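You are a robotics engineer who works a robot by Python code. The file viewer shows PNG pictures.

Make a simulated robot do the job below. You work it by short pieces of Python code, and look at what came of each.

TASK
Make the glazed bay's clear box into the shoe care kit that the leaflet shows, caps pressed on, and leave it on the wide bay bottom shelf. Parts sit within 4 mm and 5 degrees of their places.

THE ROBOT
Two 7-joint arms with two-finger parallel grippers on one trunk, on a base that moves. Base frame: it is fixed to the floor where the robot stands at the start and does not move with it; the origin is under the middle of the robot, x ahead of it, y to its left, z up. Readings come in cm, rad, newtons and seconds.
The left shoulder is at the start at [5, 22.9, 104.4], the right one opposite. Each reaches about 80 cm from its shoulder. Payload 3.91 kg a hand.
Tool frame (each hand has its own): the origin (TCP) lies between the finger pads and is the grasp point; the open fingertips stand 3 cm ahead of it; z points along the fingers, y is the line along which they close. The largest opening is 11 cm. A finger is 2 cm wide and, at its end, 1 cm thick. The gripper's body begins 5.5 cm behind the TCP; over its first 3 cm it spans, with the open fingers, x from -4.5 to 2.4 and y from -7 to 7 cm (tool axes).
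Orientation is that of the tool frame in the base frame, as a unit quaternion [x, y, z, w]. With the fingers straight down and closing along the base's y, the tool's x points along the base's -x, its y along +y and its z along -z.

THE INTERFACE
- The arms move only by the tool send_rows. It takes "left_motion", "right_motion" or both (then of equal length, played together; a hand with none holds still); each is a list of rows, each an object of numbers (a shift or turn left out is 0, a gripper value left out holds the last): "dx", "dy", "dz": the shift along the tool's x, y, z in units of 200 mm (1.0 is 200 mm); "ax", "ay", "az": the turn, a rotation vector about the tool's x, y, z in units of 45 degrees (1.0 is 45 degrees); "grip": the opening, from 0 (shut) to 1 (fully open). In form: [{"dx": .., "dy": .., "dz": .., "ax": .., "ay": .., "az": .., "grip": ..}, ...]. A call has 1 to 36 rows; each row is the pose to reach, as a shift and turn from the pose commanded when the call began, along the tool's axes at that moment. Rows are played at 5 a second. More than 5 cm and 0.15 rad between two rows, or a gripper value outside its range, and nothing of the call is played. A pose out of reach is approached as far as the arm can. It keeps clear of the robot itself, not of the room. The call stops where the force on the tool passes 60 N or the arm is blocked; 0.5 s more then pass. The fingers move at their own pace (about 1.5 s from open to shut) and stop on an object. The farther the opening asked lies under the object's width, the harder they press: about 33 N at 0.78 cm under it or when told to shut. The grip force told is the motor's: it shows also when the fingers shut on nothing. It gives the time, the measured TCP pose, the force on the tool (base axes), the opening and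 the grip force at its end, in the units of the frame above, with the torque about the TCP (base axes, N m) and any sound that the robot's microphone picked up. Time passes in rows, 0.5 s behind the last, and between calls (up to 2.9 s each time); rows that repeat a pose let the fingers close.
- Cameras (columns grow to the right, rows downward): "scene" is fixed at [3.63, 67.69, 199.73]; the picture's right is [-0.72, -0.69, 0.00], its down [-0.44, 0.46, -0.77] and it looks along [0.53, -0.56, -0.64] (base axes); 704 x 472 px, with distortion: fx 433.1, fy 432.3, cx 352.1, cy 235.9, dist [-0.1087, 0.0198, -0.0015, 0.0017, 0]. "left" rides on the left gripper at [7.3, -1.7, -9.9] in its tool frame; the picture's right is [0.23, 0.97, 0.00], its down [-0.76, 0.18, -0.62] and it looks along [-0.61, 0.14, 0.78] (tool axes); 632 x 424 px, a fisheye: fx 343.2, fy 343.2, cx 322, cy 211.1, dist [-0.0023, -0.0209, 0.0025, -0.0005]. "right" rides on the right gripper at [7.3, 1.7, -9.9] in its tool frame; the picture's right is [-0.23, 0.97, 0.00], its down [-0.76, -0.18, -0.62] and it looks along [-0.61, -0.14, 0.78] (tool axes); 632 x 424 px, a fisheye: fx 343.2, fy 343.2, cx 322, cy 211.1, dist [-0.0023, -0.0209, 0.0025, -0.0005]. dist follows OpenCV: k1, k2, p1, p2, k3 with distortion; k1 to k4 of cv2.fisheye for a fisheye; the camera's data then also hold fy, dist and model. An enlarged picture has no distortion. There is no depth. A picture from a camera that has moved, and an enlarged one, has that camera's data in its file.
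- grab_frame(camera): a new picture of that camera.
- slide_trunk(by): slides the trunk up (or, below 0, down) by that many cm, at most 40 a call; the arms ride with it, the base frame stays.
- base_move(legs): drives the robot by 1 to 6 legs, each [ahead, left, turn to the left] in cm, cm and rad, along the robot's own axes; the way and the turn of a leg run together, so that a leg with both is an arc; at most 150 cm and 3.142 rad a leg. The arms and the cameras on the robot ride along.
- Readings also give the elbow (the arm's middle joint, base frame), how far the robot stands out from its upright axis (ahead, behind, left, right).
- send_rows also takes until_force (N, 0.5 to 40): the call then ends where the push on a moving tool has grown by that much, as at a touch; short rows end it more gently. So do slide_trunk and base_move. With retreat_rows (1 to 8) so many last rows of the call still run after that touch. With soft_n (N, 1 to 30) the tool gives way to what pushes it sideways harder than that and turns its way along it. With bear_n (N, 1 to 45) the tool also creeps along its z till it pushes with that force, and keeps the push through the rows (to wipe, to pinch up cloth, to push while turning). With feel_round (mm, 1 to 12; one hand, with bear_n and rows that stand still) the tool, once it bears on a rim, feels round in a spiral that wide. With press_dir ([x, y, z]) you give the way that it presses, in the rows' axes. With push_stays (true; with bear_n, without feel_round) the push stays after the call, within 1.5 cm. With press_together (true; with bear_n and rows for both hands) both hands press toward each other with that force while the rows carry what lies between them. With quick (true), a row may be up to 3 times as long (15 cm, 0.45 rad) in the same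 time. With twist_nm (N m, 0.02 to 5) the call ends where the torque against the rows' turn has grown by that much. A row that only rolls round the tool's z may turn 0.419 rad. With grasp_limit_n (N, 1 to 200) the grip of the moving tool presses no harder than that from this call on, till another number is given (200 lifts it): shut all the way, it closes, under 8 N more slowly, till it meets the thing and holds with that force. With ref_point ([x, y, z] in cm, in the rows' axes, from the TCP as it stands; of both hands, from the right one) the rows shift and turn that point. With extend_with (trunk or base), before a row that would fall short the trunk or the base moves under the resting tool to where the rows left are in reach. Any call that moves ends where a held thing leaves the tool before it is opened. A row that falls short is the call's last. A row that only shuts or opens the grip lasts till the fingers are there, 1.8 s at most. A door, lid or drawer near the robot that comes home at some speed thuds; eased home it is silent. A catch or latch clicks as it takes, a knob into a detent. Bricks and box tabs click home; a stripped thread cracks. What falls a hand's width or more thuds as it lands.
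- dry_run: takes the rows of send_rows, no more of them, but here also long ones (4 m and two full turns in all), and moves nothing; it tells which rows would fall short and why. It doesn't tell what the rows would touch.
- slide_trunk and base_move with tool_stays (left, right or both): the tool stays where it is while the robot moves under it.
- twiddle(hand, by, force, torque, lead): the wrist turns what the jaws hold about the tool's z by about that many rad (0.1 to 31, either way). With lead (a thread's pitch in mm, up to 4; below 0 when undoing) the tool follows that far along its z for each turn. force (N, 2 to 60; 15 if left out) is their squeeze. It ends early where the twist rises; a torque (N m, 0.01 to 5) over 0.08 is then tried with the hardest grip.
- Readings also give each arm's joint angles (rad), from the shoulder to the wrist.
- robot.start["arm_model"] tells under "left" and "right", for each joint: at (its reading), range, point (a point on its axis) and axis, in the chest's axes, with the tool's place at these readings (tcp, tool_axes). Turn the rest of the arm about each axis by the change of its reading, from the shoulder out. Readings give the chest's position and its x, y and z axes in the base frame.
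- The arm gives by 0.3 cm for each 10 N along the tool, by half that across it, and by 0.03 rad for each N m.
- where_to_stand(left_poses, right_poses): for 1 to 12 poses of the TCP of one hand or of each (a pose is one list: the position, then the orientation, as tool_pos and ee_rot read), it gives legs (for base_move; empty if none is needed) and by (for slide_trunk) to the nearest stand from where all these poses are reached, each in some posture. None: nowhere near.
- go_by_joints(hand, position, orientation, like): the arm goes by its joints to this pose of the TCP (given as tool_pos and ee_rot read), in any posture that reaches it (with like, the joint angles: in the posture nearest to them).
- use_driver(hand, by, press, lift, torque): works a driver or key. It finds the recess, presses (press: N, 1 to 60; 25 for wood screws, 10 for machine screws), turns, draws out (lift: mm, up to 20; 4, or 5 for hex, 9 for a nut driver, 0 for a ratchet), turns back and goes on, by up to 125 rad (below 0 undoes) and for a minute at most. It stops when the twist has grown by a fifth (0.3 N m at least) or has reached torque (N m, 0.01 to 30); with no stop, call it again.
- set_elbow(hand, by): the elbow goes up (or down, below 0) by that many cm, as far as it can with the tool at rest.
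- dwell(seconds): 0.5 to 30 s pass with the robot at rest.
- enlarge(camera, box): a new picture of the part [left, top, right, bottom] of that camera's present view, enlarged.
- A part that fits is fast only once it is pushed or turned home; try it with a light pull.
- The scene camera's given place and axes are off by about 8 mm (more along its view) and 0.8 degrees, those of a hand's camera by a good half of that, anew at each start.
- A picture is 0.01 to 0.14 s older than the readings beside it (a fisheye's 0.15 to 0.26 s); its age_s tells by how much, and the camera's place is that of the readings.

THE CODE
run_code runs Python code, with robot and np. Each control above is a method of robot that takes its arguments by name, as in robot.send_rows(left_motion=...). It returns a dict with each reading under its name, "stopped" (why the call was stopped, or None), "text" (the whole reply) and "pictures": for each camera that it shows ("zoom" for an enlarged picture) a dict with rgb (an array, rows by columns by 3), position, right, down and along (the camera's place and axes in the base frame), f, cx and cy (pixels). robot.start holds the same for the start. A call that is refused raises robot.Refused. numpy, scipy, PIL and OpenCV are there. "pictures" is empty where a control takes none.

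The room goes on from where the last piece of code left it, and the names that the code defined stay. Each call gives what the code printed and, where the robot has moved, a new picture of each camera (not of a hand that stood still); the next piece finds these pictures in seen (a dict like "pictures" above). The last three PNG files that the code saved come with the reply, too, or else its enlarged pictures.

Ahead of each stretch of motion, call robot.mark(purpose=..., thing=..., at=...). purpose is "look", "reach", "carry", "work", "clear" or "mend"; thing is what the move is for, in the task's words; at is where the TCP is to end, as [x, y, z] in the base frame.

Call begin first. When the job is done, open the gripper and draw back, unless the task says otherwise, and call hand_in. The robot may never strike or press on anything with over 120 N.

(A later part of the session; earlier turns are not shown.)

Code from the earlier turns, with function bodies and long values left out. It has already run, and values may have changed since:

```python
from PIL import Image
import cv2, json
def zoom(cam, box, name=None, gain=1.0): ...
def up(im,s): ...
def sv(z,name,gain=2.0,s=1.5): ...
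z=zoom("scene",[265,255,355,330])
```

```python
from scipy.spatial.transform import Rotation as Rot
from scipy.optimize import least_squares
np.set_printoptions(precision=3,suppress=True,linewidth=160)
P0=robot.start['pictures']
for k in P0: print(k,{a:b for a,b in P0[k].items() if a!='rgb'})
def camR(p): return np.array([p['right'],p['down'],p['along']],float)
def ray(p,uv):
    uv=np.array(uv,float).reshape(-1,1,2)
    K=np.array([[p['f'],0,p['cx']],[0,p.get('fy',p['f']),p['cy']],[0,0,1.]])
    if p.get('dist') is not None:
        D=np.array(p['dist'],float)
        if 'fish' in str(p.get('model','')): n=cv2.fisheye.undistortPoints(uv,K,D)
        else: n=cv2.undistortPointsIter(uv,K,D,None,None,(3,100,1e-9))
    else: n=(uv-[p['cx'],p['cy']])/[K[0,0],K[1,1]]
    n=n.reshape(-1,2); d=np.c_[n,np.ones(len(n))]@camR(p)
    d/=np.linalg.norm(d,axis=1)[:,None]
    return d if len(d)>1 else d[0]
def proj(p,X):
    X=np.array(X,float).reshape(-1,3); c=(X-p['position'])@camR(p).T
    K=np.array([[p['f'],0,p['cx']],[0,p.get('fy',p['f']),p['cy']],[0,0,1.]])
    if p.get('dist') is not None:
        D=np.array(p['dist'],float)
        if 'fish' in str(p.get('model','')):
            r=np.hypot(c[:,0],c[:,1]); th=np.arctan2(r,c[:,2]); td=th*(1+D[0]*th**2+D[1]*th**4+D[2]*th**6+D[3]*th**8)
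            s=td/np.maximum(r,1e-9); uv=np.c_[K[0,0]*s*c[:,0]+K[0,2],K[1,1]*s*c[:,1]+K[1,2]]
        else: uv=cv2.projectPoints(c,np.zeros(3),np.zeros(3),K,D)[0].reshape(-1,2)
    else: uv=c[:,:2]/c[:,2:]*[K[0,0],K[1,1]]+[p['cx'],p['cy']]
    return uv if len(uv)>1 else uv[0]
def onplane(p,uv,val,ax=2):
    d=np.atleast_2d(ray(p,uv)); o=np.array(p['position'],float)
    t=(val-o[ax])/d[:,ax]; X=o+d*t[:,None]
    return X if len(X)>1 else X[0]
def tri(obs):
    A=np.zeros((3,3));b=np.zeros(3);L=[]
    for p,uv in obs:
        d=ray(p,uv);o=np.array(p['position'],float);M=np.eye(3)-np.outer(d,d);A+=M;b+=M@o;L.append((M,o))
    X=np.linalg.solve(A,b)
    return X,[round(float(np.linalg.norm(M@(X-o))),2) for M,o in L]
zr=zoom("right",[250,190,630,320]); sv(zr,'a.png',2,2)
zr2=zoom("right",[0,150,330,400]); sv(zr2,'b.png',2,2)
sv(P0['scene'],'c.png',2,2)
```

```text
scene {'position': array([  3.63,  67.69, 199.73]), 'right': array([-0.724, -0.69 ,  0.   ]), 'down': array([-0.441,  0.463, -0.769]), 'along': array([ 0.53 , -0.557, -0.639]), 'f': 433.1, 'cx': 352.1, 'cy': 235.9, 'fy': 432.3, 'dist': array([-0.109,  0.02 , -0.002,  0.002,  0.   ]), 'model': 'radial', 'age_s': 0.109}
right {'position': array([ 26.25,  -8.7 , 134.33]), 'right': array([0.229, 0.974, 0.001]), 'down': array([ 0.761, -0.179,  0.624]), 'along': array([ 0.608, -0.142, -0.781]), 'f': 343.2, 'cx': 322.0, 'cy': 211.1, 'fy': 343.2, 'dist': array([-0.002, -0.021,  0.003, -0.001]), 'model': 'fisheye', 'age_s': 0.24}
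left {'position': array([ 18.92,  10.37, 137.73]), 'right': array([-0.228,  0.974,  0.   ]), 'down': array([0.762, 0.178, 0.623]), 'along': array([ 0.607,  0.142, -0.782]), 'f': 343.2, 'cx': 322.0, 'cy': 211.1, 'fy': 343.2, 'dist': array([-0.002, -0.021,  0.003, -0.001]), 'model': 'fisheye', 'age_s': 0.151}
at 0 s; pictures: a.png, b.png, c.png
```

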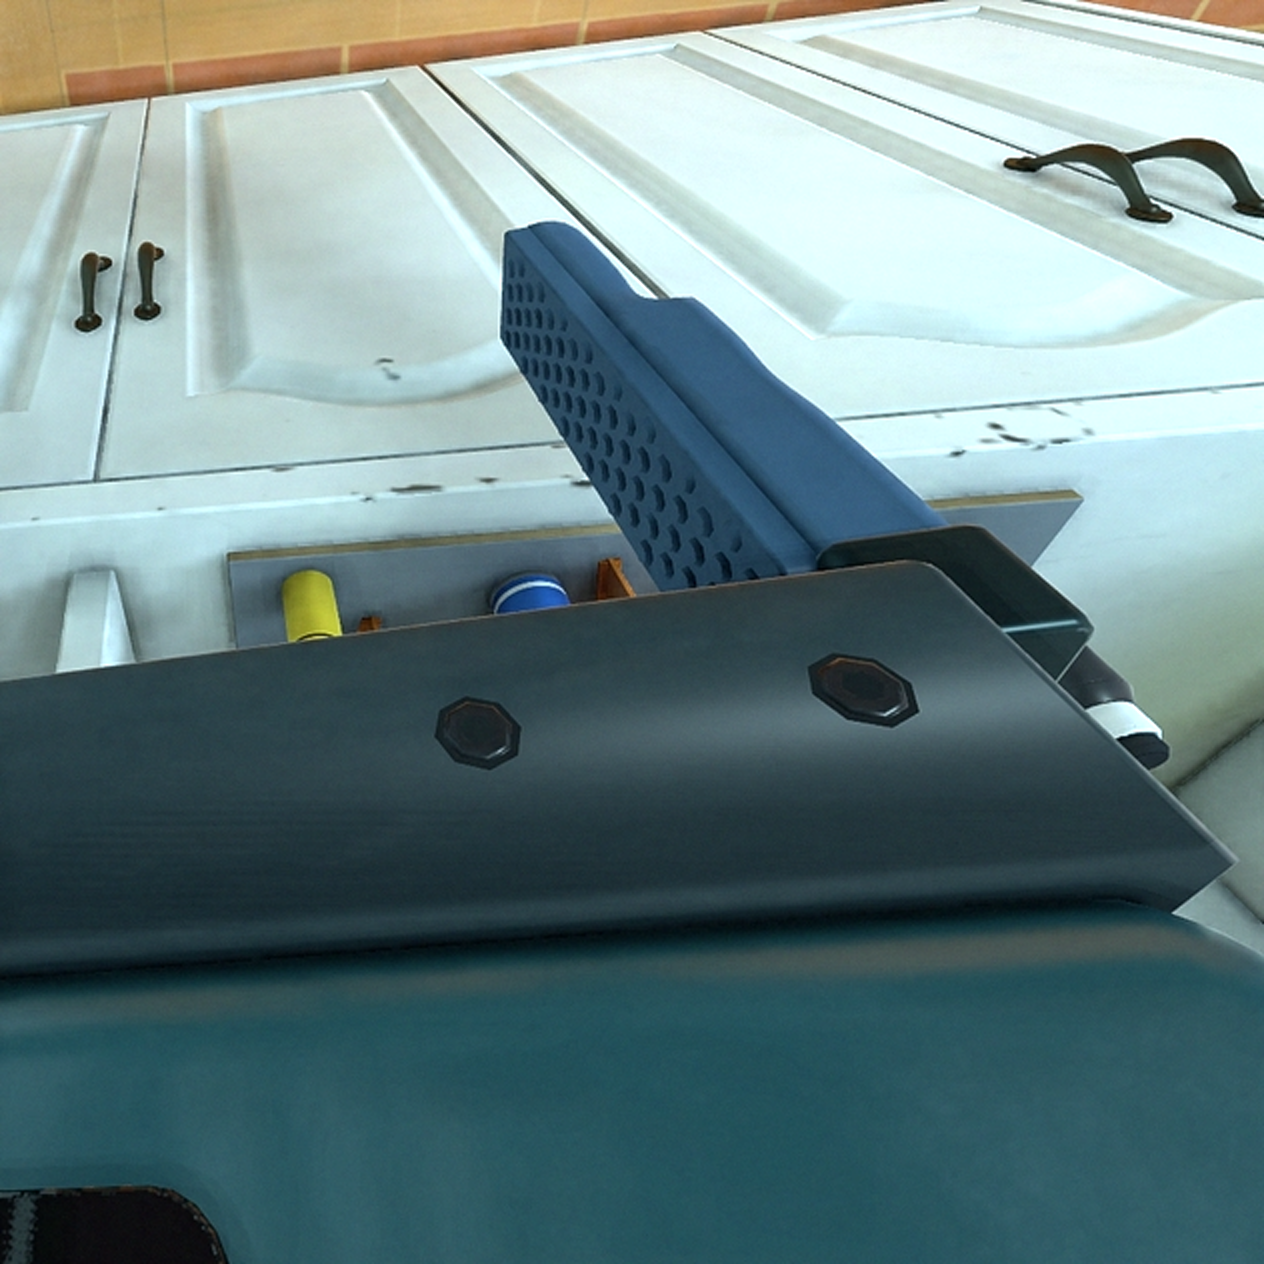

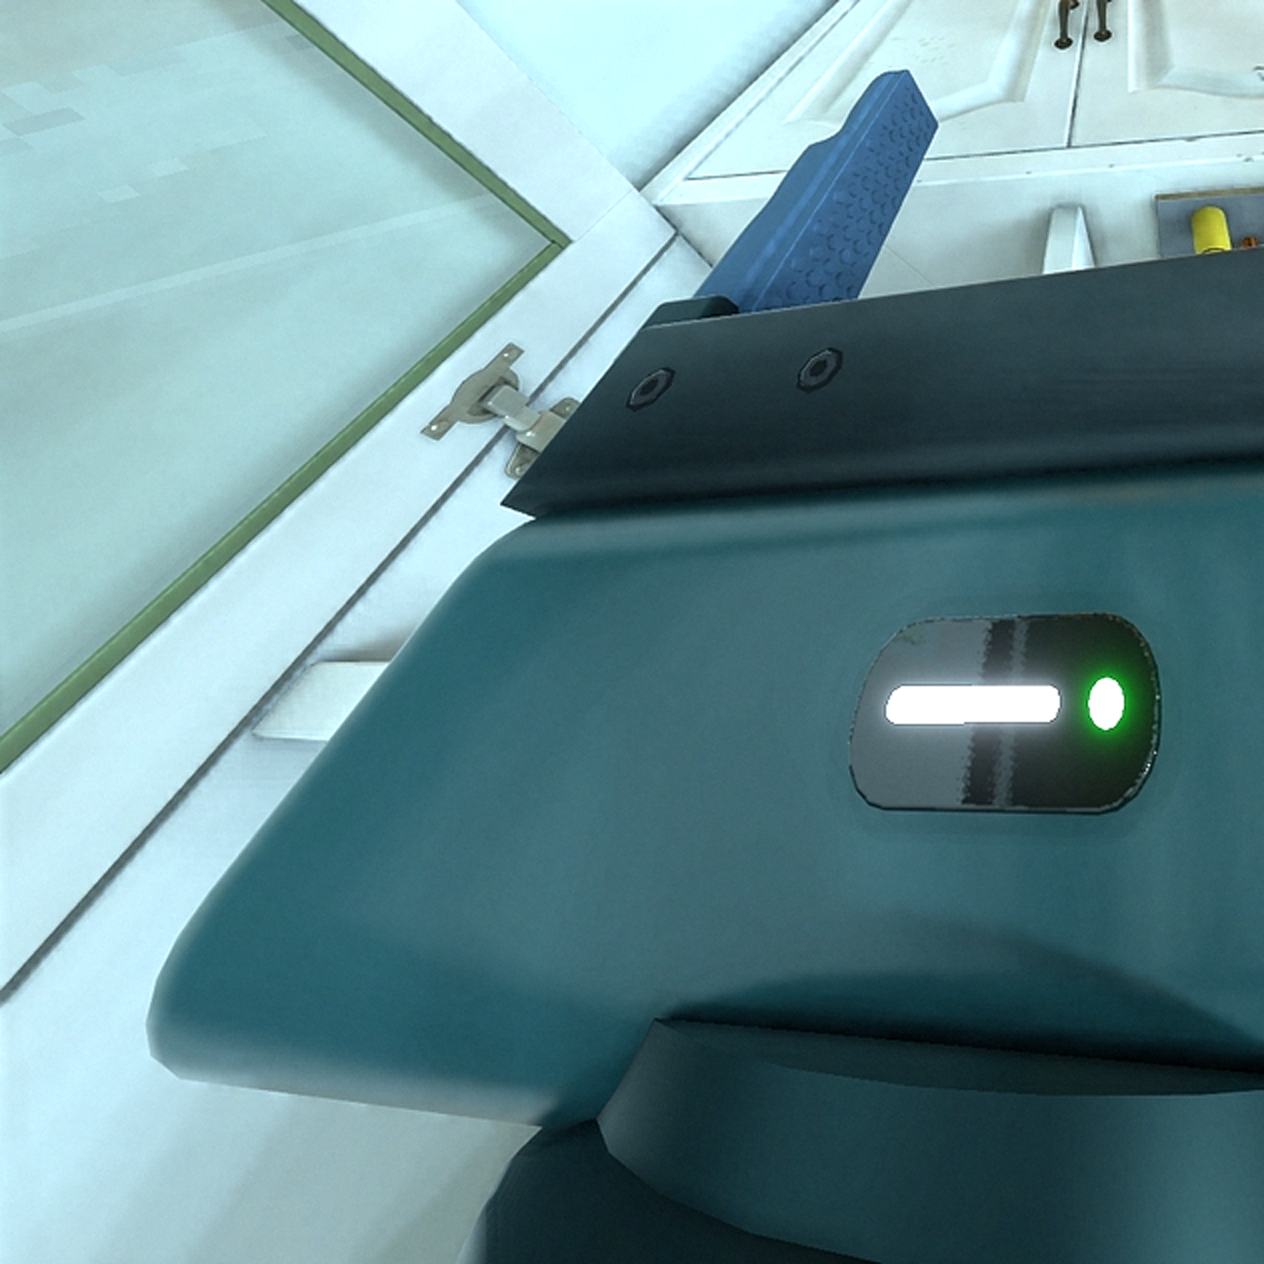

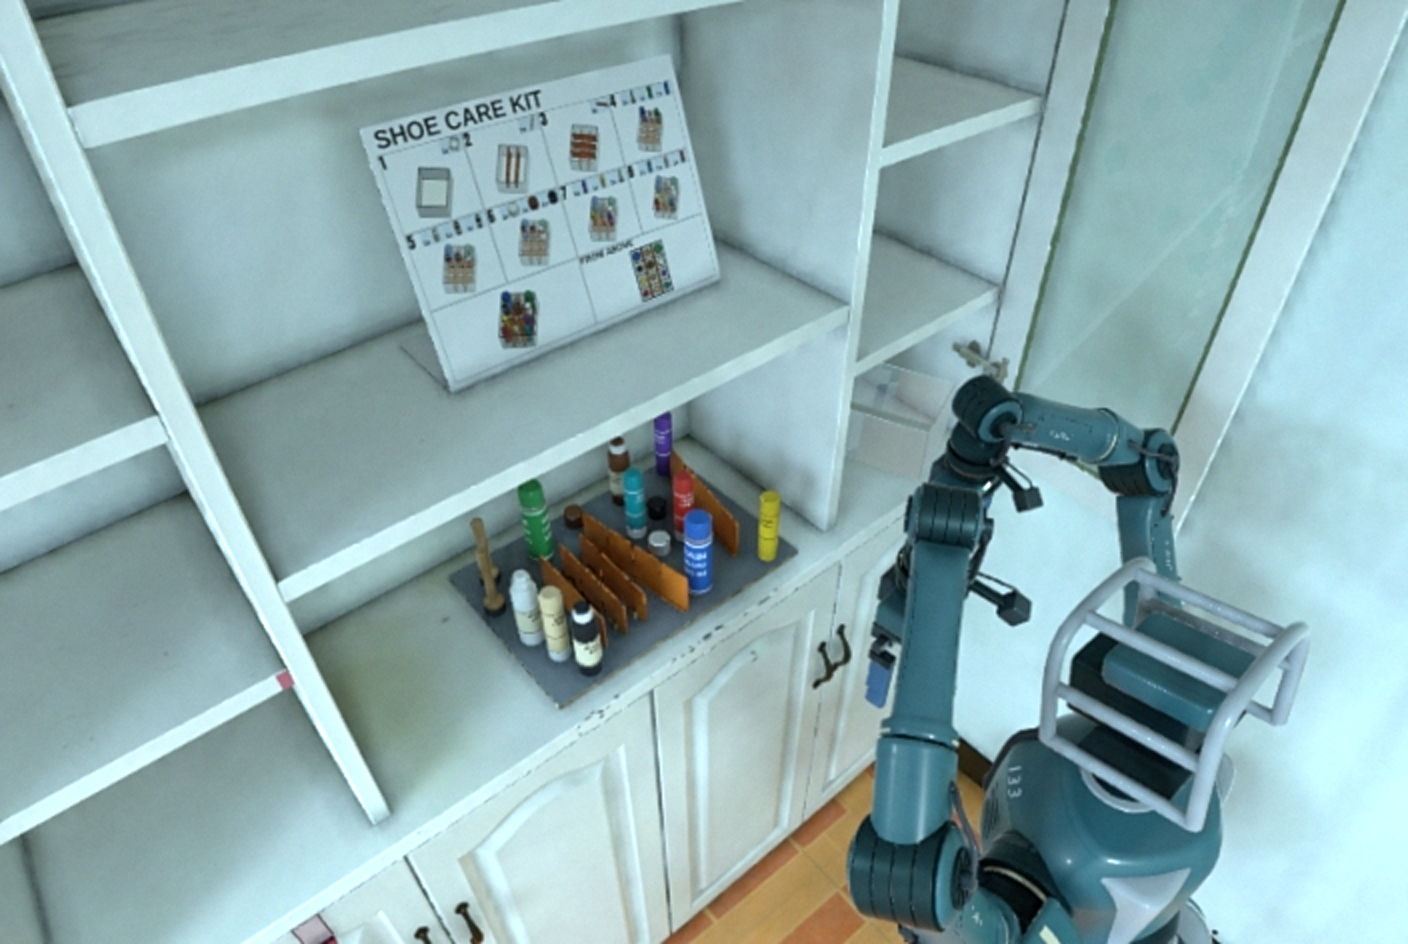

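```python
zA=zoom("scene",[220,245,340,355]); zB=zoom("scene",[280,200,400,310]); zC=zoom("scene",[265,255,355,330])
h=lambda *a: np.array(a)/2.-0.25
print('mat FL',tri([(zA,h(708,925)),(zr,h(1083,501))]))
print('mat FR',tri([(zB,h(1209,646)),(zr,h(229,560))]))
print('divider foot L',tri([(zB,h(1325,565)),(zr,h(113,569))]))
print('divider foot R',tri([(zB,h(1368,536)),(zr,h(72,572))]))
S=P0['scene']
print('hinge', tri([(S,h(1005,360)),(zr2,h(435,430))]))
print('door gap top', tri([(S,h(838,560)),(zr,h(96,481))]))
for zz in (86,88,90,92):
    print(zz, onplane(zA,[h(708,925),h(233,368)],zz), onplane(zB,[h(1209,646),h(740,147)],zz))
```

```text
mat FL (array([ 64.097,  32.046, 102.444]), [0.21, 0.21])
mat FR (array([ 60.082, -13.474, 101.075]), [0.77, 0.77])
divider foot L (array([ 60.226, -20.827, 100.036]), [0.78, 0.78])
divider foot R (array([ 60.188, -23.541,  99.731]), [0.79, 0.79])
hinge (array([ 53.575, -63.591, 118.038]), [1.03, 1.03])
door gap top (array([ 57.148, -21.308,  95.119]), [0.9, 0.9])
86 [[ 74.599  25.903  86.   ]
 [111.124  22.17   86.   ]] [[ 69.617 -26.701  86.   ]
 [109.335 -38.172  86.   ]]
88 [[ 73.351  26.638  88.   ]
 [109.233  22.971  88.   ]] [[ 68.457 -25.041  88.   ]
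 [107.477 -36.31   88.   ]]
90 [[ 72.103  27.373  90.   ]
 [107.343  23.771  90.   ]] [[ 67.296 -23.381  90.   ]
 [105.618 -34.449  90.   ]]
92 [[ 70.855  28.108  92.   ]
 [105.453  24.572  92.   ]] [[ 66.136 -21.721  92.   ]
 [103.759 -32.587  92.   ]]
at 0 s; pictures: 016_zoom.png, 017_zoom.png, 018_zoom.png
```

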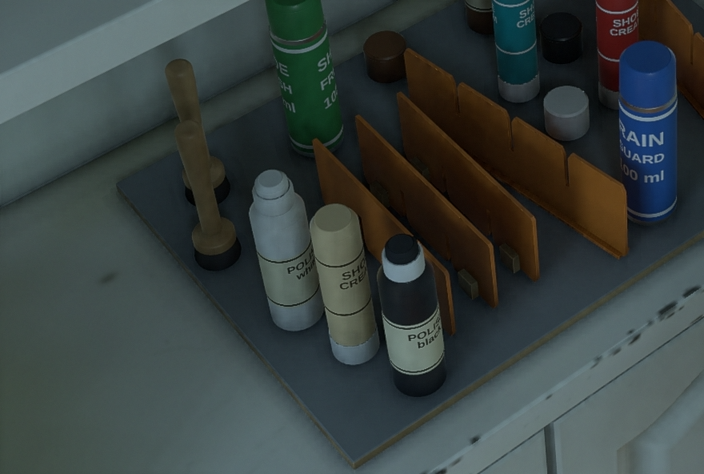

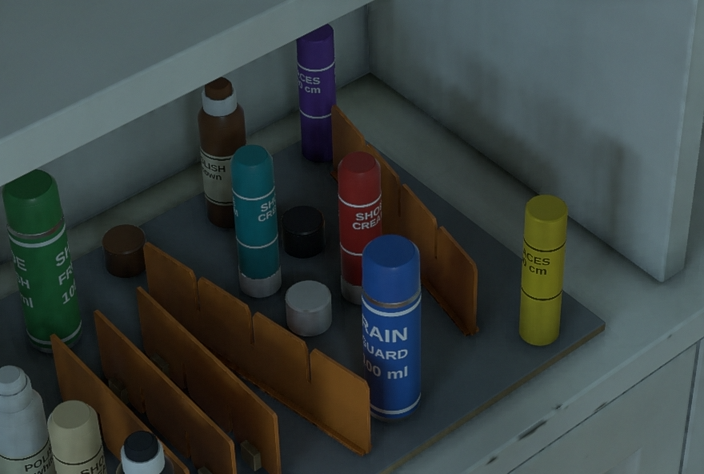

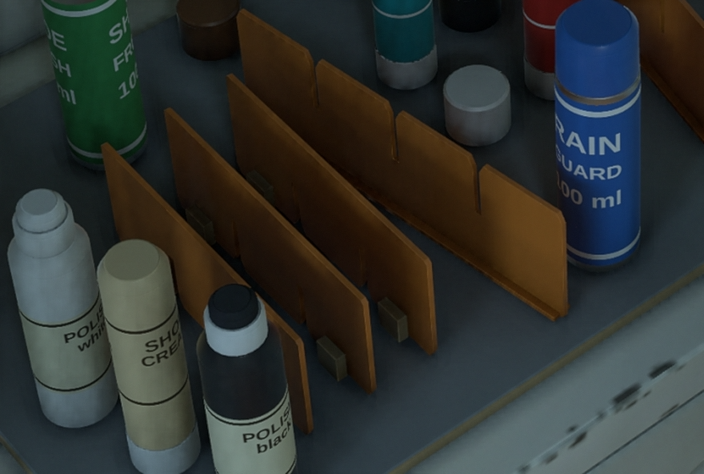

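```python
Z=101.3
print('mat',onplane(zA,[h(708,925),h(233,368)],Z), onplane(zB,[h(1209,646)],Z))
print('back corner R',onplane(zB,h(740,147),Z-.5),'div foot',onplane(zB,[h(1325,565),h(1368,536)],Z-.5))
print('left divider foot',onplane(S,[h(374,825),h(389,814)],Z-.5))
print('front edge',onplane(S,[h(410,845),h(655,680),h(838,552)],Z-.5))
def vert(p,uv,xy):
    d=ray(p,uv);o=np.array(p['position']);t=np.dot(np.array(xy[:2])-o[:2],d[:2])/np.dot(d[:2],d[:2]);X=o+t*d;return X
df=onplane(zB,h(1325,565),Z-.5)
print('shelf2 top R',vert(S,h(849,306),df),'bottom',vert(S,h(848,320),df))
dl=onplane(S,h(389,814),Z-.5)
print('shelf2 top L',vert(S,h(277,582),dl),'bottom',vert(S,h(287,601),dl))
dr=onplane(zB,h(1368,536),Z-.5)
print('glazed shelf',vert(S,h(856,362),dr),vert(S,h(855,376),dr))
zD=zoom("scene",[410,170,490,250]); sv(zD,'a.png',2.3,2); print(zD['rgb'].shape)
zE=zoom("scene",[400,200,480,280]); sv(zE,'b.png',2.3,2)
zF=zoom("scene",[400,230,520,380]); sv(zF,'c.png',2.3,2)
```

```text
mat [[ 65.052  31.525 101.3  ]
 [ 96.663  28.294 101.3  ]] [ 60.74  -14.003 101.3  ]
back corner R [ 95.58  -24.396 100.8  ] div foot [[ 60.562 -20.953 100.8  ]
 [ 60.347 -23.41  100.8  ]]
left divider foot [[ 68.247  58.847 100.8  ]
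 [ 68.222  56.689 100.8  ]]
front edge [[ 62.847  57.071 100.8  ]
 [ 59.396  19.22  100.8  ]
 [ 56.217 -18.653 100.8  ]]
shelf2 top R [ 60.986 -20.678 142.783] bottom [ 60.917 -20.723 140.636]
shelf2 top L [ 68.213  56.635 142.904] bottom [ 68.197  56.545 140.258]
glazed shelf [ 60.448 -23.348 132.876] [ 60.352 -23.408 130.495]
(474, 704, 3)
at 0 s; pictures: a.png, b.png, c.png
```

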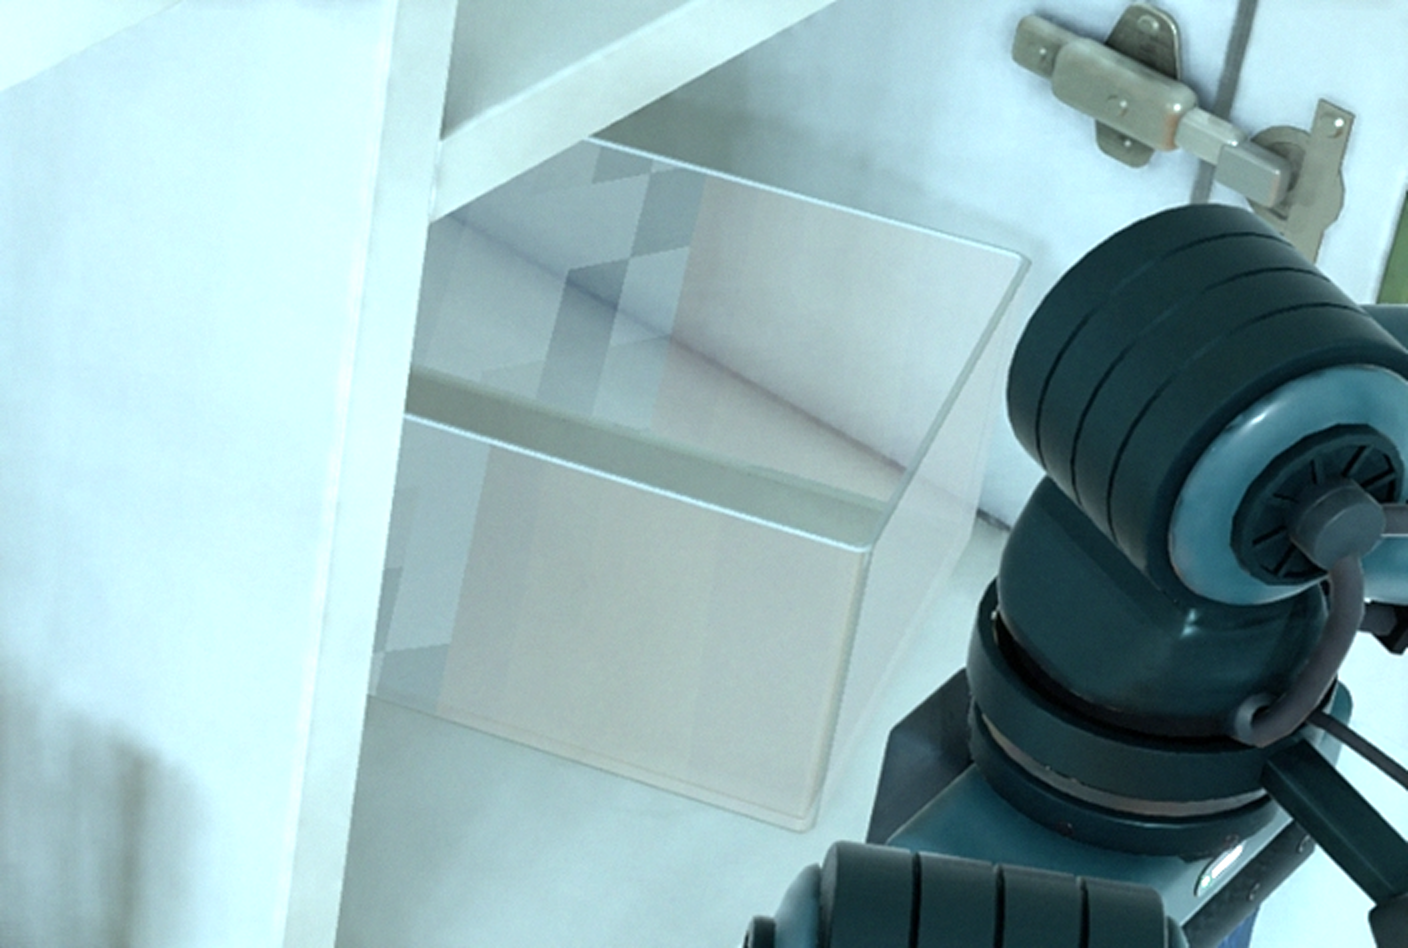

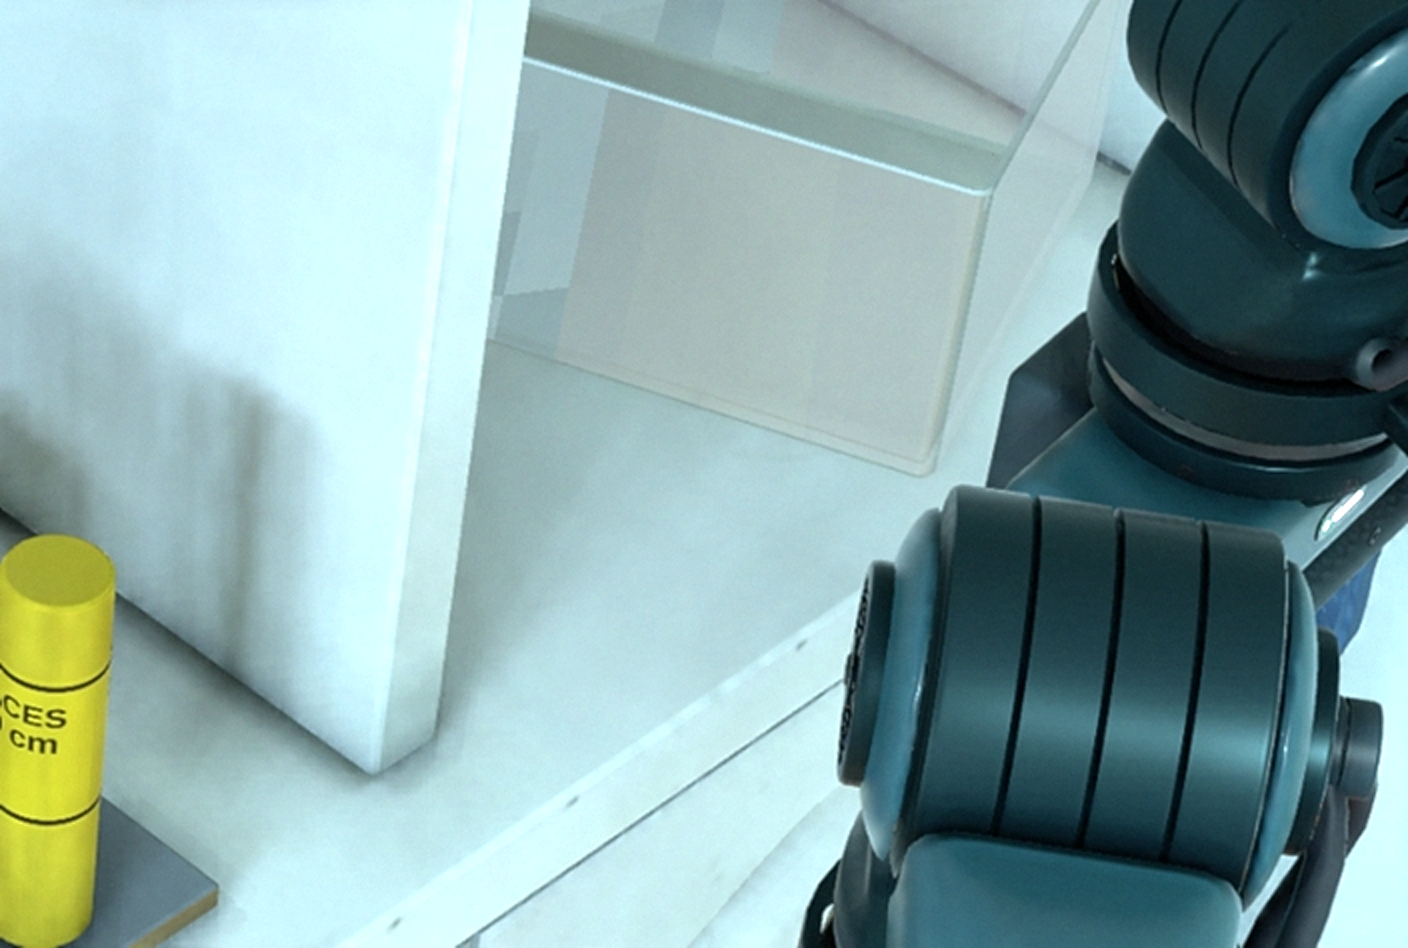

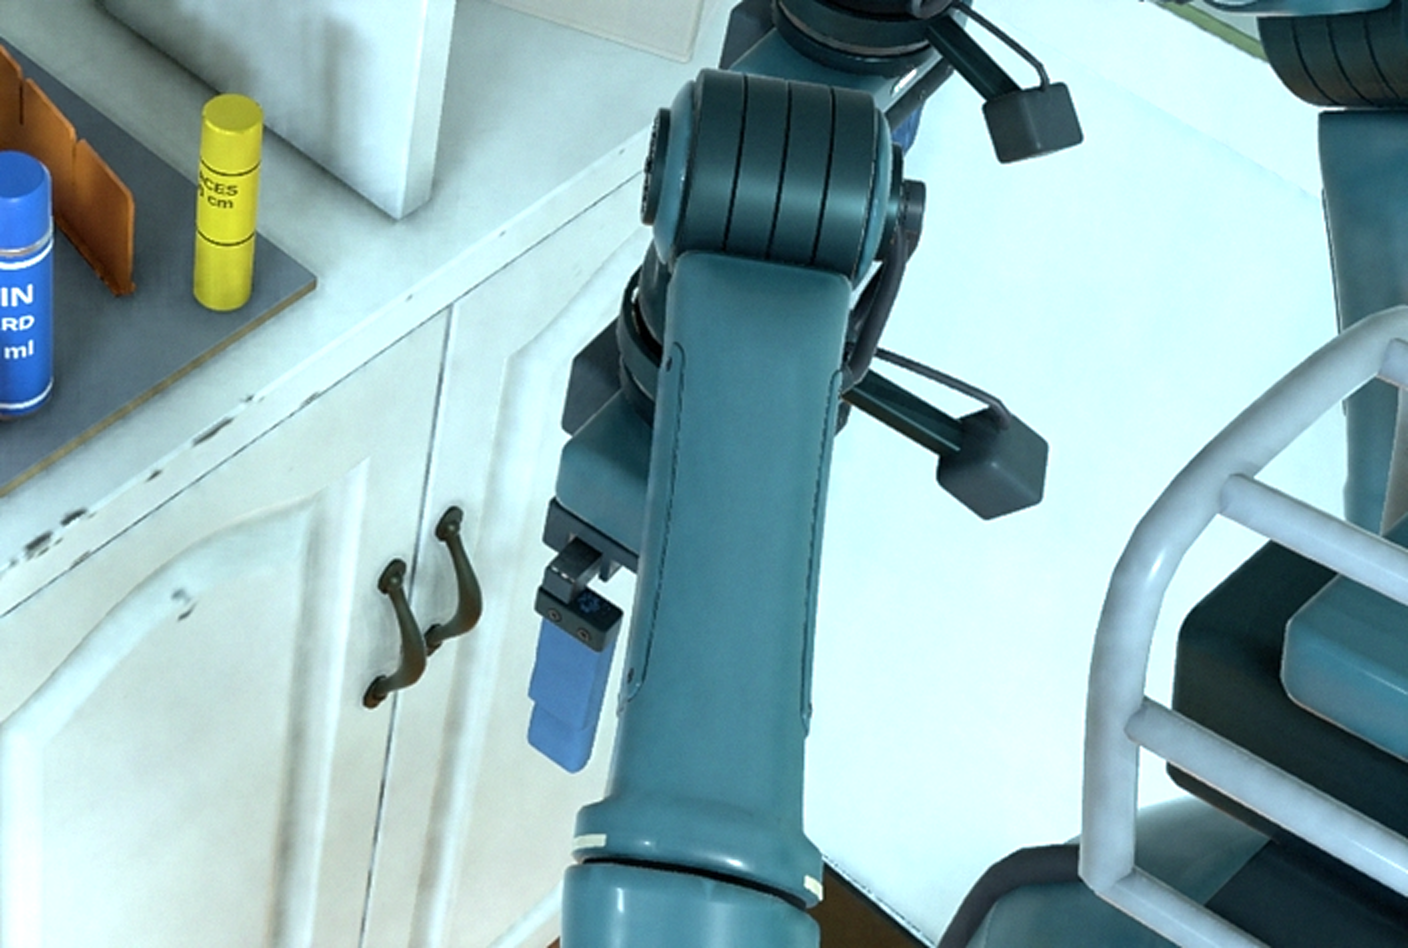

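```python
Zs=100.8
b1=onplane(zD,h(806,832),Zs); b2=onplane(zD,h(372,697),Zs)
t1=vert(zD,h(868,551),b1); print('box FL bottom',b1,'left edge pt',b2,'top',t1)
H=t1[2]
print('rim',onplane(zD,[h(868,551),h(1028,260),h(405,415),h(590,139)],H))
print('glazed right wall', onplane(zD,[h(670,336),h(900,468),h(1005,528)],Zs))
# parts : base centre (approx) and top centre
def item(p,top,botfront,wl,wr,name):
    # botfront: lowest silhouette point; wl,wr silhouette at the base
    a=onplane(p,h(*botfront),Z); o=np.array(p['position'])
    dist=np.linalg.norm(a-o); ang=np.arccos(np.dot(ray(p,h(*wl)),ray(p,h(*wr)))); D=ang*dist
    u=(a-o)[:2];u/=np.linalg.norm(u); c=a[:2]+u*D/2
    t=vert(p,h(*top),c); print(name,'c',c,'D %.2f'%D,'top',t,'H %.2f'%(t[2]-Z)); return c,D,t[2]-Z
I={}
I['black']=item(zA,(803,490),(843,793),(787,755),(892,745),'black')
I['cream']=item(zA,(666,434),(712,729),(660,695),(759,682),'cream')
I['white']=item(zA,(543,362),(597,661),(540,625),(648,610),'white')
I['brush1']=item(zA,(375,258),(438,541),(389,512),(482,500),'brush1')
I['brush2']=item(zA,(357,135),(418,413),(370,385),(459,373),'brush2')
I['green']=item(zB,(58,368),(112,706),(57,675),(165,662),'green')
I['blue']=item(zB,(782,503),(783,841),(725,795),(841,795),'blue')
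I['yellow']=item(zB,(1093,415),(1077,690),(1039,655),(1119,660),'yellow')
I['teal']=item(zB,(503,311),(523,595),(480,565),(563,562),'teal')
I['red']=item(zB,(718,323),(722,611),(682,578),(765,578),'red')
I['brown']=item(zB,(434,166),(458,455),(416,425),(500,420),'brown')
I['purple']=item(zB,(630,64),(640,324),(604,298),(676,296),'purple')
I['capw']=item(zB,(617,592),(619,672),(574,640),(663,638),'capw')
I['capk']=item(zB,(606,440),(609,515),(567,485),(651,483),'capk')
I['capb']=item(zB,(248,477),(253,555),(211,525),(295,520),'capb')
for nm,p,bot,tf,tb in [('L1',zC,(1132,632),(1128,420),(478,18)),('C3',zC,(868,708),(862,512),(455,146)),('C2',zC,(745,786),(735,594),(330,214)),('C1',zC,(620,867),(605,674),(203,284)),('L2',zB,(950,668),(955,520),(667,207))]:
    a=onplane(p,h(*bot),Z); t=vert(p,h(*tf),a); b=onplane(p,h(*tb),t[2]); d=b-t
    print(nm,a,t,b,'len %.2f'%np.linalg.norm(d),'ang %.1f'%np.degrees(np.arctan2(d[1],d[0])))
```

```text
box FL bottom [ 56.526 -42.782 100.8  ] left edge pt [ 69.914 -39.008 100.8  ] top [ 56.439 -42.823 111.461]
rim [[ 56.439 -42.823 111.461]
 [ 60.994 -59.17  111.461]
 [ 70.112 -39.074 111.461]
 [ 74.862 -55.553 111.461]]
glazed right wall [[ 74.338 -61.979 100.8  ]
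 [ 64.522 -60.807 100.8  ]
 [ 60.265 -60.311 100.8  ]]
black c [67.254 24.261] D 3.44 top [ 67.229  24.225 114.265] H 12.96
cream c [72.388 25.694] D 3.28 top [ 72.317  25.579 114.033] H 12.73
white c [77.642 26.553] D 3.63 top [ 77.558  26.402 114.118] H 12.82
brush1 c [85.78  27.306] D 3.19 top [ 85.73   27.205 113.769] H 12.47
brush2 c [91.289 24.206] D 3.17 top [ 91.235  24.098 113.709] H 12.41
green c [89.742 15.31 ] D 3.94 top [ 89.669  15.189 116.064] H 14.76
blue c [66.984  2.568] D 4.12 top [ 66.954   2.539 115.71 ] H 14.41
yellow c [ 63.74  -10.007] D 2.96 top [ 63.799  -9.961 113.569] H 12.27
teal c [82.584  0.862] D 3.15 top [ 82.594   0.875 114.072] H 12.77
red c [76.405 -3.832] D 3.15 top [ 76.353  -3.885 114.226] H 12.93
brown c [90.375 -2.823] D 3.33 top [ 90.384  -2.811 114.507] H 13.21
purple c [ 90.731 -13.446] D 2.98 top [ 90.733 -13.444 113.5  ] H 12.20
capw c [77.013  1.104] D 3.31 top [ 76.97    1.057 103.831] H 2.53
capk c [83.436 -4.581] D 3.27 top [ 83.422  -4.597 103.761] H 2.46
capb c [91.85   6.641] D 3.21 top [ 91.735   6.477 103.896] H 2.60
L1 [ 64.563   7.279 101.3  ] [ 64.565   7.281 108.649] [ 85.956   8.714 108.649] len 21.44 ang 3.8
C3 [ 67.43   13.255 101.3  ] [ 67.327  13.135 108.089] [ 83.305  11.756 108.089] len 16.04 ang -4.9
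C2 [ 67.797  16.842 101.3  ] [ 67.697  16.715 107.944] [ 83.796  15.291 107.944] len 16.16 ang -5.1
C1 [ 68.122  20.417 101.3  ] [ 68.031  20.292 107.97 ] [ 84.109  18.904 107.97 ] len 16.14 ang -4.9
L2 [ 67.003  -6.44  101.3  ] [ 67.005  -6.437 108.834] [ 87.457 -12.103 108.834] len 21.22 ang -15.5
at 0 s; pictures: none, as the robot has not moved
```

```python
import os
print(os.cpu_count())
st=robot.start
def pose(r,hand): return np.array(r[hand+'_tool_pos'],float), Rot.from_quat(r[hand+'_ee_rot']).as_matrix()
pR,RR=pose(st,'right')
print(st['right_tool_pos'],st['right_ee_rot'],st['right_joint angles'])
def intool(p,pos,R):
    q=dict(p); q['position']=R.T@(np.array(p['position'])-pos)
    for k in('right','down','along'): q[k]=R.T@np.array(p[k])
    return q
Tr=intool(P0['right'],pR,RR); print(Tr['position'],camR(Tr))
z1=zoom("right",[430,90,540,200]); sv(z1,'a.png',2.2,2)
z2=zoom("right",[120,140,230,250]); sv(z2,'b.png',2.2,2)
sv(P0['right'],'c.png',2.2,2)
print({k:v for k,v in z1.items() if k!='rgb'})
```

```text
2
[33.64, -10.42, 124.47] [-0.001, 1.0, 0.0, 0.0] [2.594, 0.407, -1.705, 1.356, -0.67, 2.011, -2.044]
[ 7.387  1.735 -9.86 ] [[-0.23   0.973 -0.001]
 [-0.76  -0.18  -0.624]
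 [-0.607 -0.143  0.781]]
{'position': array([ 26.25,  -8.7 , 134.33]), 'right': array([0.229, 0.974, 0.001]), 'down': array([ 0.761, -0.179,  0.624]), 'along': array([ 0.608, -0.142, -0.781]), 'f': 1376.0, 'cx': -448.4, 'cy': 638.9, 'age_s': 0.24}
at 0 s; pictures: a.png, b.png, c.png
```

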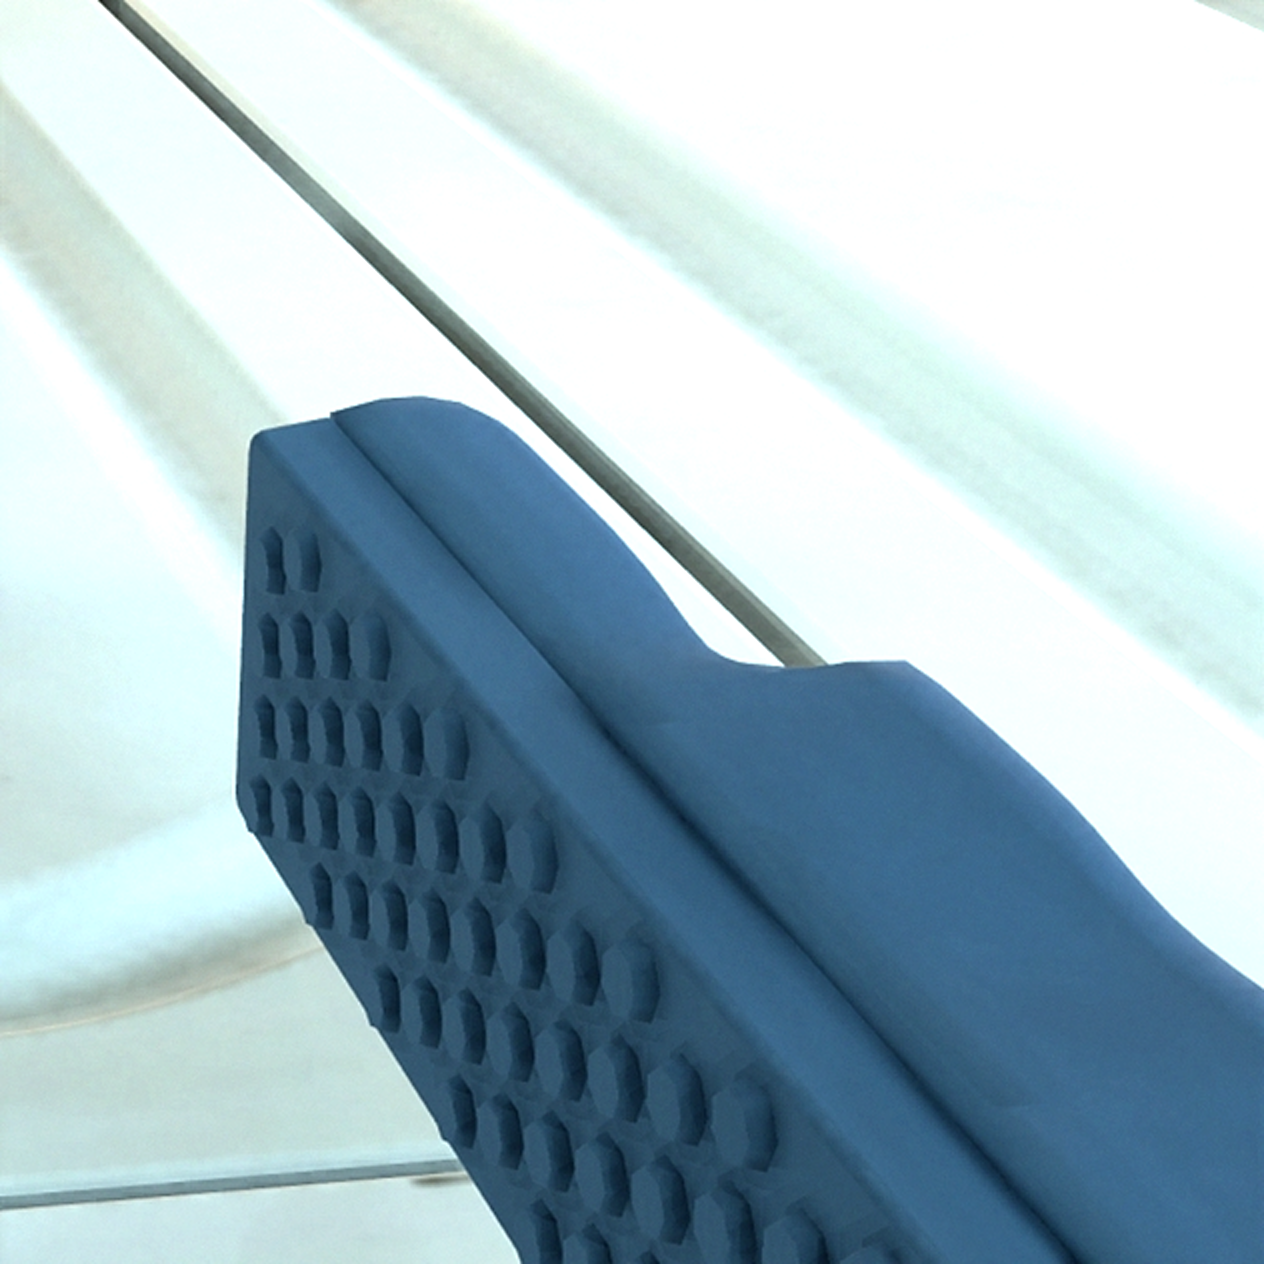

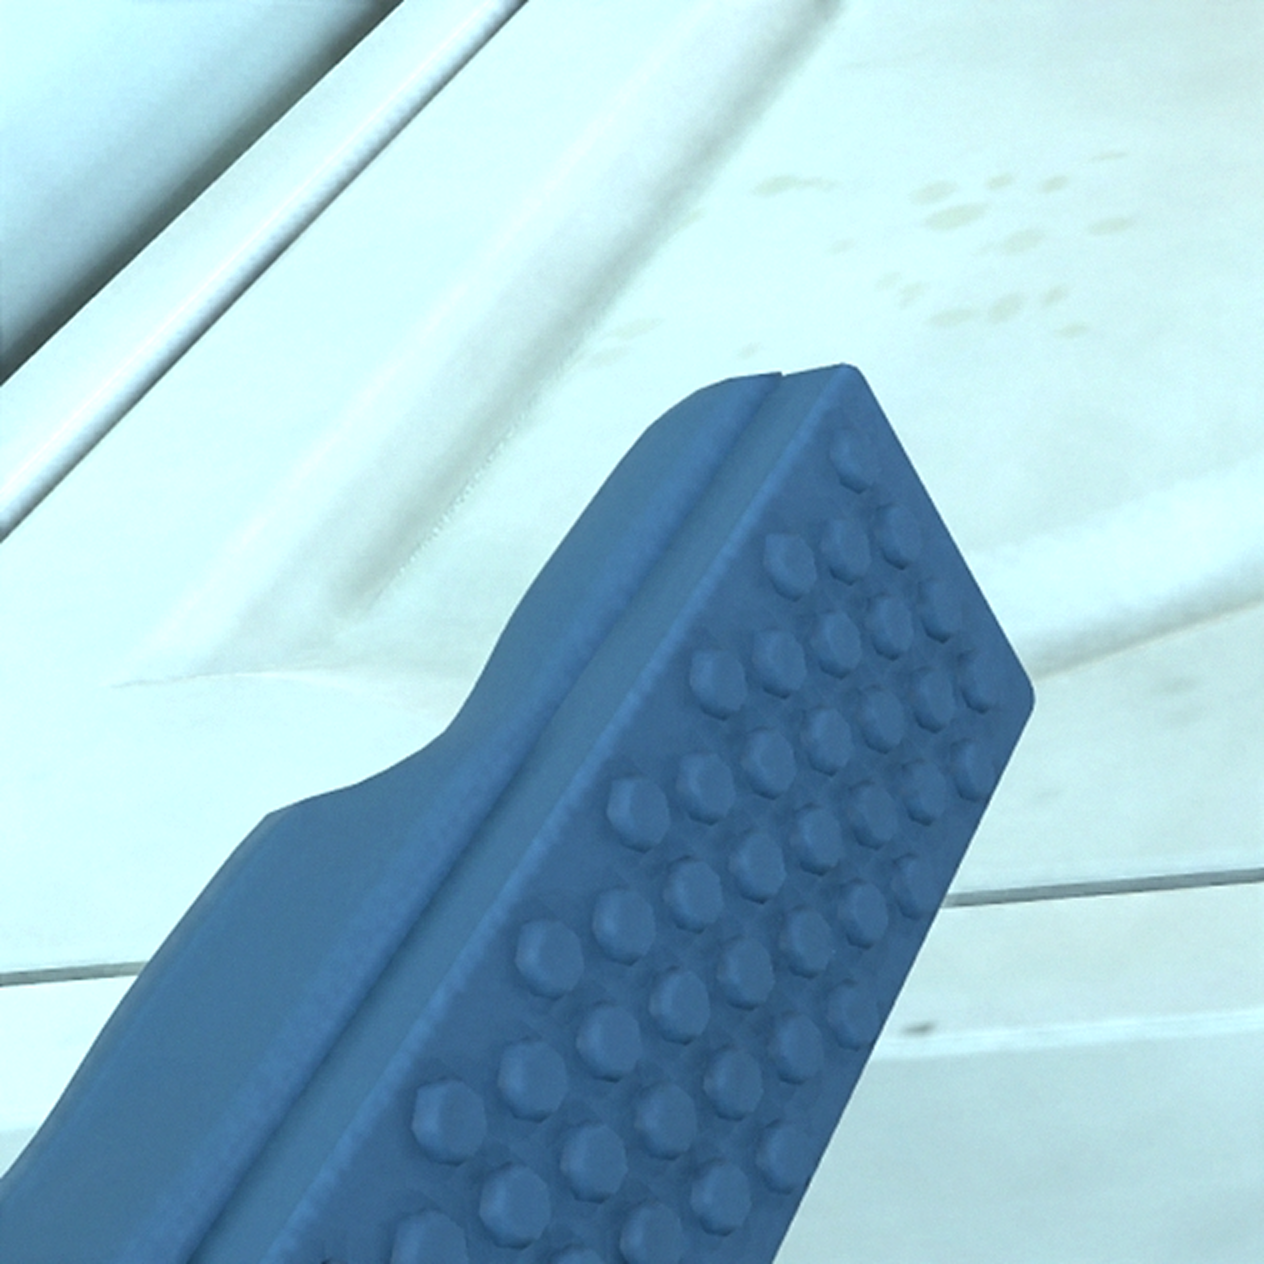

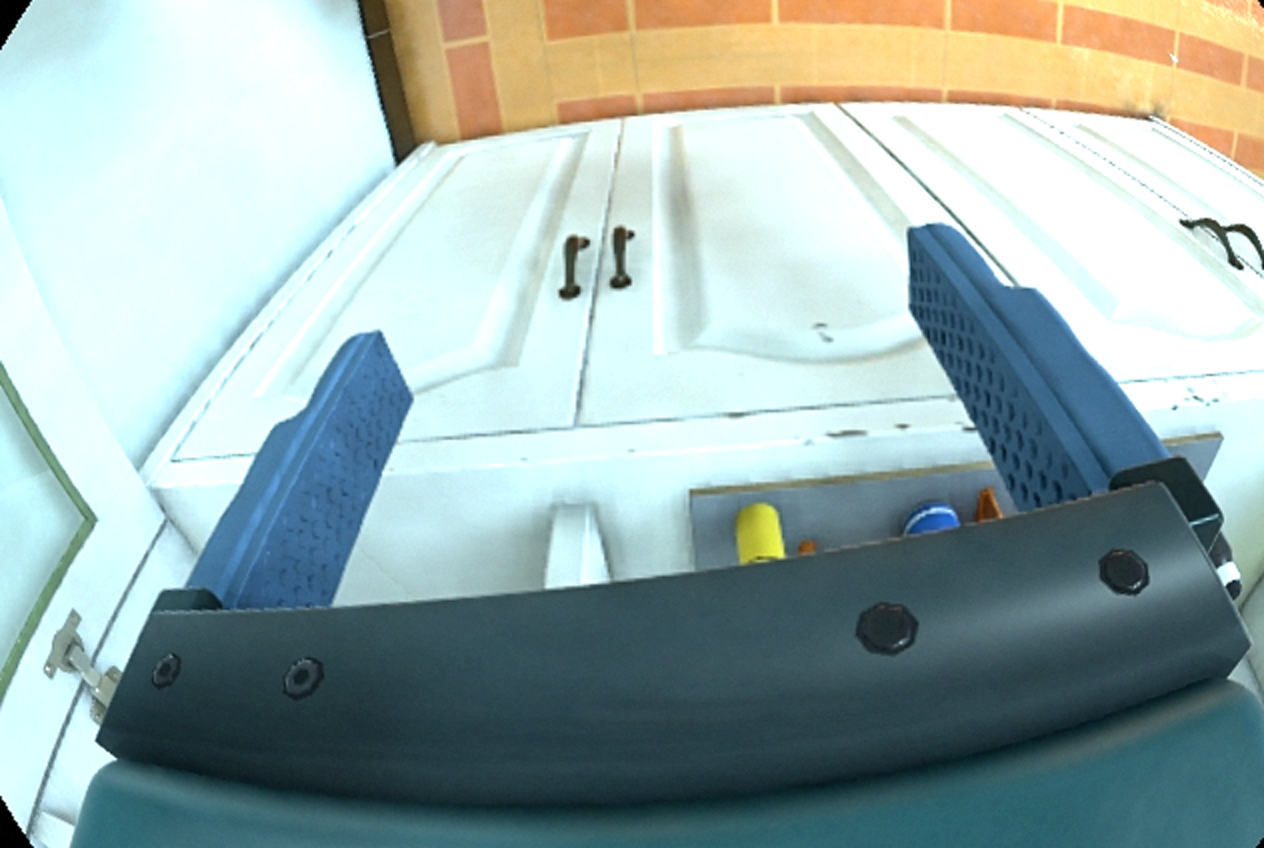

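```python
T1=intool(z1,pR,RR);T2=intool(z2,pR,RR)
print('pad +y',onplane(T1,[h(250,436),h(236,805),h(940,1264),h(520,1264)],5.5,1))
print('pad -y',onplane(T2,[h(853,364),h(1036,698),h(268,1264),h(775,1264)],-5.5,1))
print('finger +y side',onplane(T1,[h(331,413),h(430,397),h(510,428),h(710,650),h(906,661),h(1264,985)],1.0,0))
print('finger -y side',onplane(T2,[h(781,372),h(720,380),h(655,420),h(445,735),h(270,815),h(0,1180)],1.0,0))
print('finger base',onplane(Tr,[h(1110,478),h(1185,458),h(1222,518),h(160,592),h(222,600)],1.4,0))
print('rail',onplane(Tr,[h(1160,482),h(1250,645),h(155,612),h(97,742),h(1228,680),h(118,760)],2.4,0))
print('rail z=-5.5',onplane(Tr,[h(1160,482),h(155,612)],-5.5,2))
AM=st['arm_model']
def fk_all(hand,q):
    m=AM[hand]; R=np.eye(3); t=np.zeros(3); pts=[];axs=[];Rs=[]
    for i in range(7):
        p=R@np.array(m['point'][i])+t; a=R@np.array(m['axis'][i]); a/=np.linalg.norm(a); pts.append(p);axs.append(a)
        Ri=Rot.from_rotvec(a*(q[i]-m['at'][i])).as_matrix(); R=Ri@R; t=Ri@(t-p)+p; Rs.append(R)
    return np.array(pts),np.array(axs),R@np.array(m['tcp'])+t,R@np.array(m['tool_axes']).T
zG=zoom("scene",[440,170,600,330]); 
im=up(np.clip(zG['rgb']*2.5,0,255).astype(np.uint8),2)
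def dot(im,p,X,c=(255,0,0),s=2,r=4):
    for uv in np.atleast_2d(proj(p,X)): cv2.circle(im,(int(round((uv[0]+.25)*s)),int(round((uv[1]+.25)*s))),r,c,-1)
def line(im,p,Xs,c=(255,0,0),s=2,w=1):
    uv=(np.atleast_2d(proj(p,Xs))+.25)*s
    cv2.polylines(im,[np.round(uv*16).astype(np.int32)],False,c,w,cv2.LINE_AA,4)
def circ(c,a,r,n=40):
    a=np.array(a,float);a/=np.linalg.norm(a);u=np.cross(a,[1,0,0] if abs(a[0])<.8 else [0,1,0]);u/=np.linalg.norm(u);v=np.cross(a,u);t=np.linspace(0,2*np.pi,n+1)
    return np.array(c)+r*(np.outer(np.cos(t),u)+np.outer(np.sin(t),v))
for hand in('right','left'):
    pts,axs,tcp,R=fk_all(hand,st[hand+'_joint angles']); C=np.array(st['chest position'])
    dot(im,zG,pts+C); 
    for s in(-4,4): line(im,zG,circ(pts[5]+C+s*axs[5],axs[5],4),(0,255,0))
    line(im,zG,circ(pts[3]+C,axs[3],5),(0,255,0))
    p,R=pose(st,hand); dot(im,zG,p+R@np.array([7.3,1.7 if hand=='right' else -1.7,-9.9]),(255,255,0))
    dot(im,zG,[p+R@np.array([x,y,z]) for x in(-4.5,2.4) for y in(-7,7) for z in(-5.5,-8.5)],(255,0,255),r=3)
    dot(im,zG,[p+R@np.array([x,y,3]) for x in(-1,1) for y in(-6.5,6.5)],(0,255,255),r=3)
Image.fromarray(im).save('a.png')
```

```text
pad +y [[ 1.801  5.5    1.683]
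 [-0.082  5.5    1.757]
 [ 1.763  5.5   -4.033]
 [-0.198  5.5   -1.617]]
pad -y [[ 1.684 -5.5    2.381]
 [-0.222 -5.5    2.337]
 [ 1.769 -5.5   -3.216]
 [-0.205 -5.5   -1.428]]
finger +y side [[ 1.     6.445  3.396]
 [ 1.     6.892  3.337]
 [ 1.     7.073  2.834]
 [ 1.     6.971  0.523]
 [ 1.     7.543  0.152]
 [ 1.     7.513 -2.204]]
finger -y side [[ 1.    -6.803  3.941]
 [ 1.    -7.172  4.004]
 [ 1.    -7.422  3.707]
 [ 1.    -7.365  1.043]
 [ 1.    -8.043  0.673]
 [ 1.    -8.039 -1.542]]
finger base [[ 1.4    6.088 -4.891]
 [ 1.4    7.349 -4.903]
 [ 1.4    7.294 -5.966]
 [ 1.4   -8.215 -4.338]
 [ 1.4   -6.381 -4.603]]
rail [[ 2.4    5.903 -5.947]
 [ 2.4    5.863 -8.016]
 [ 2.4   -6.429 -5.635]
 [ 2.4   -6.493 -7.814]
 [ 2.4    5.459 -8.232]
 [ 2.4   -5.858 -7.994]]
rail z=-5.5 [[ 1.83   6.379 -5.5  ]
 [ 2.241 -6.69  -5.5  ]]
at 0 s; pictures: a.png
```

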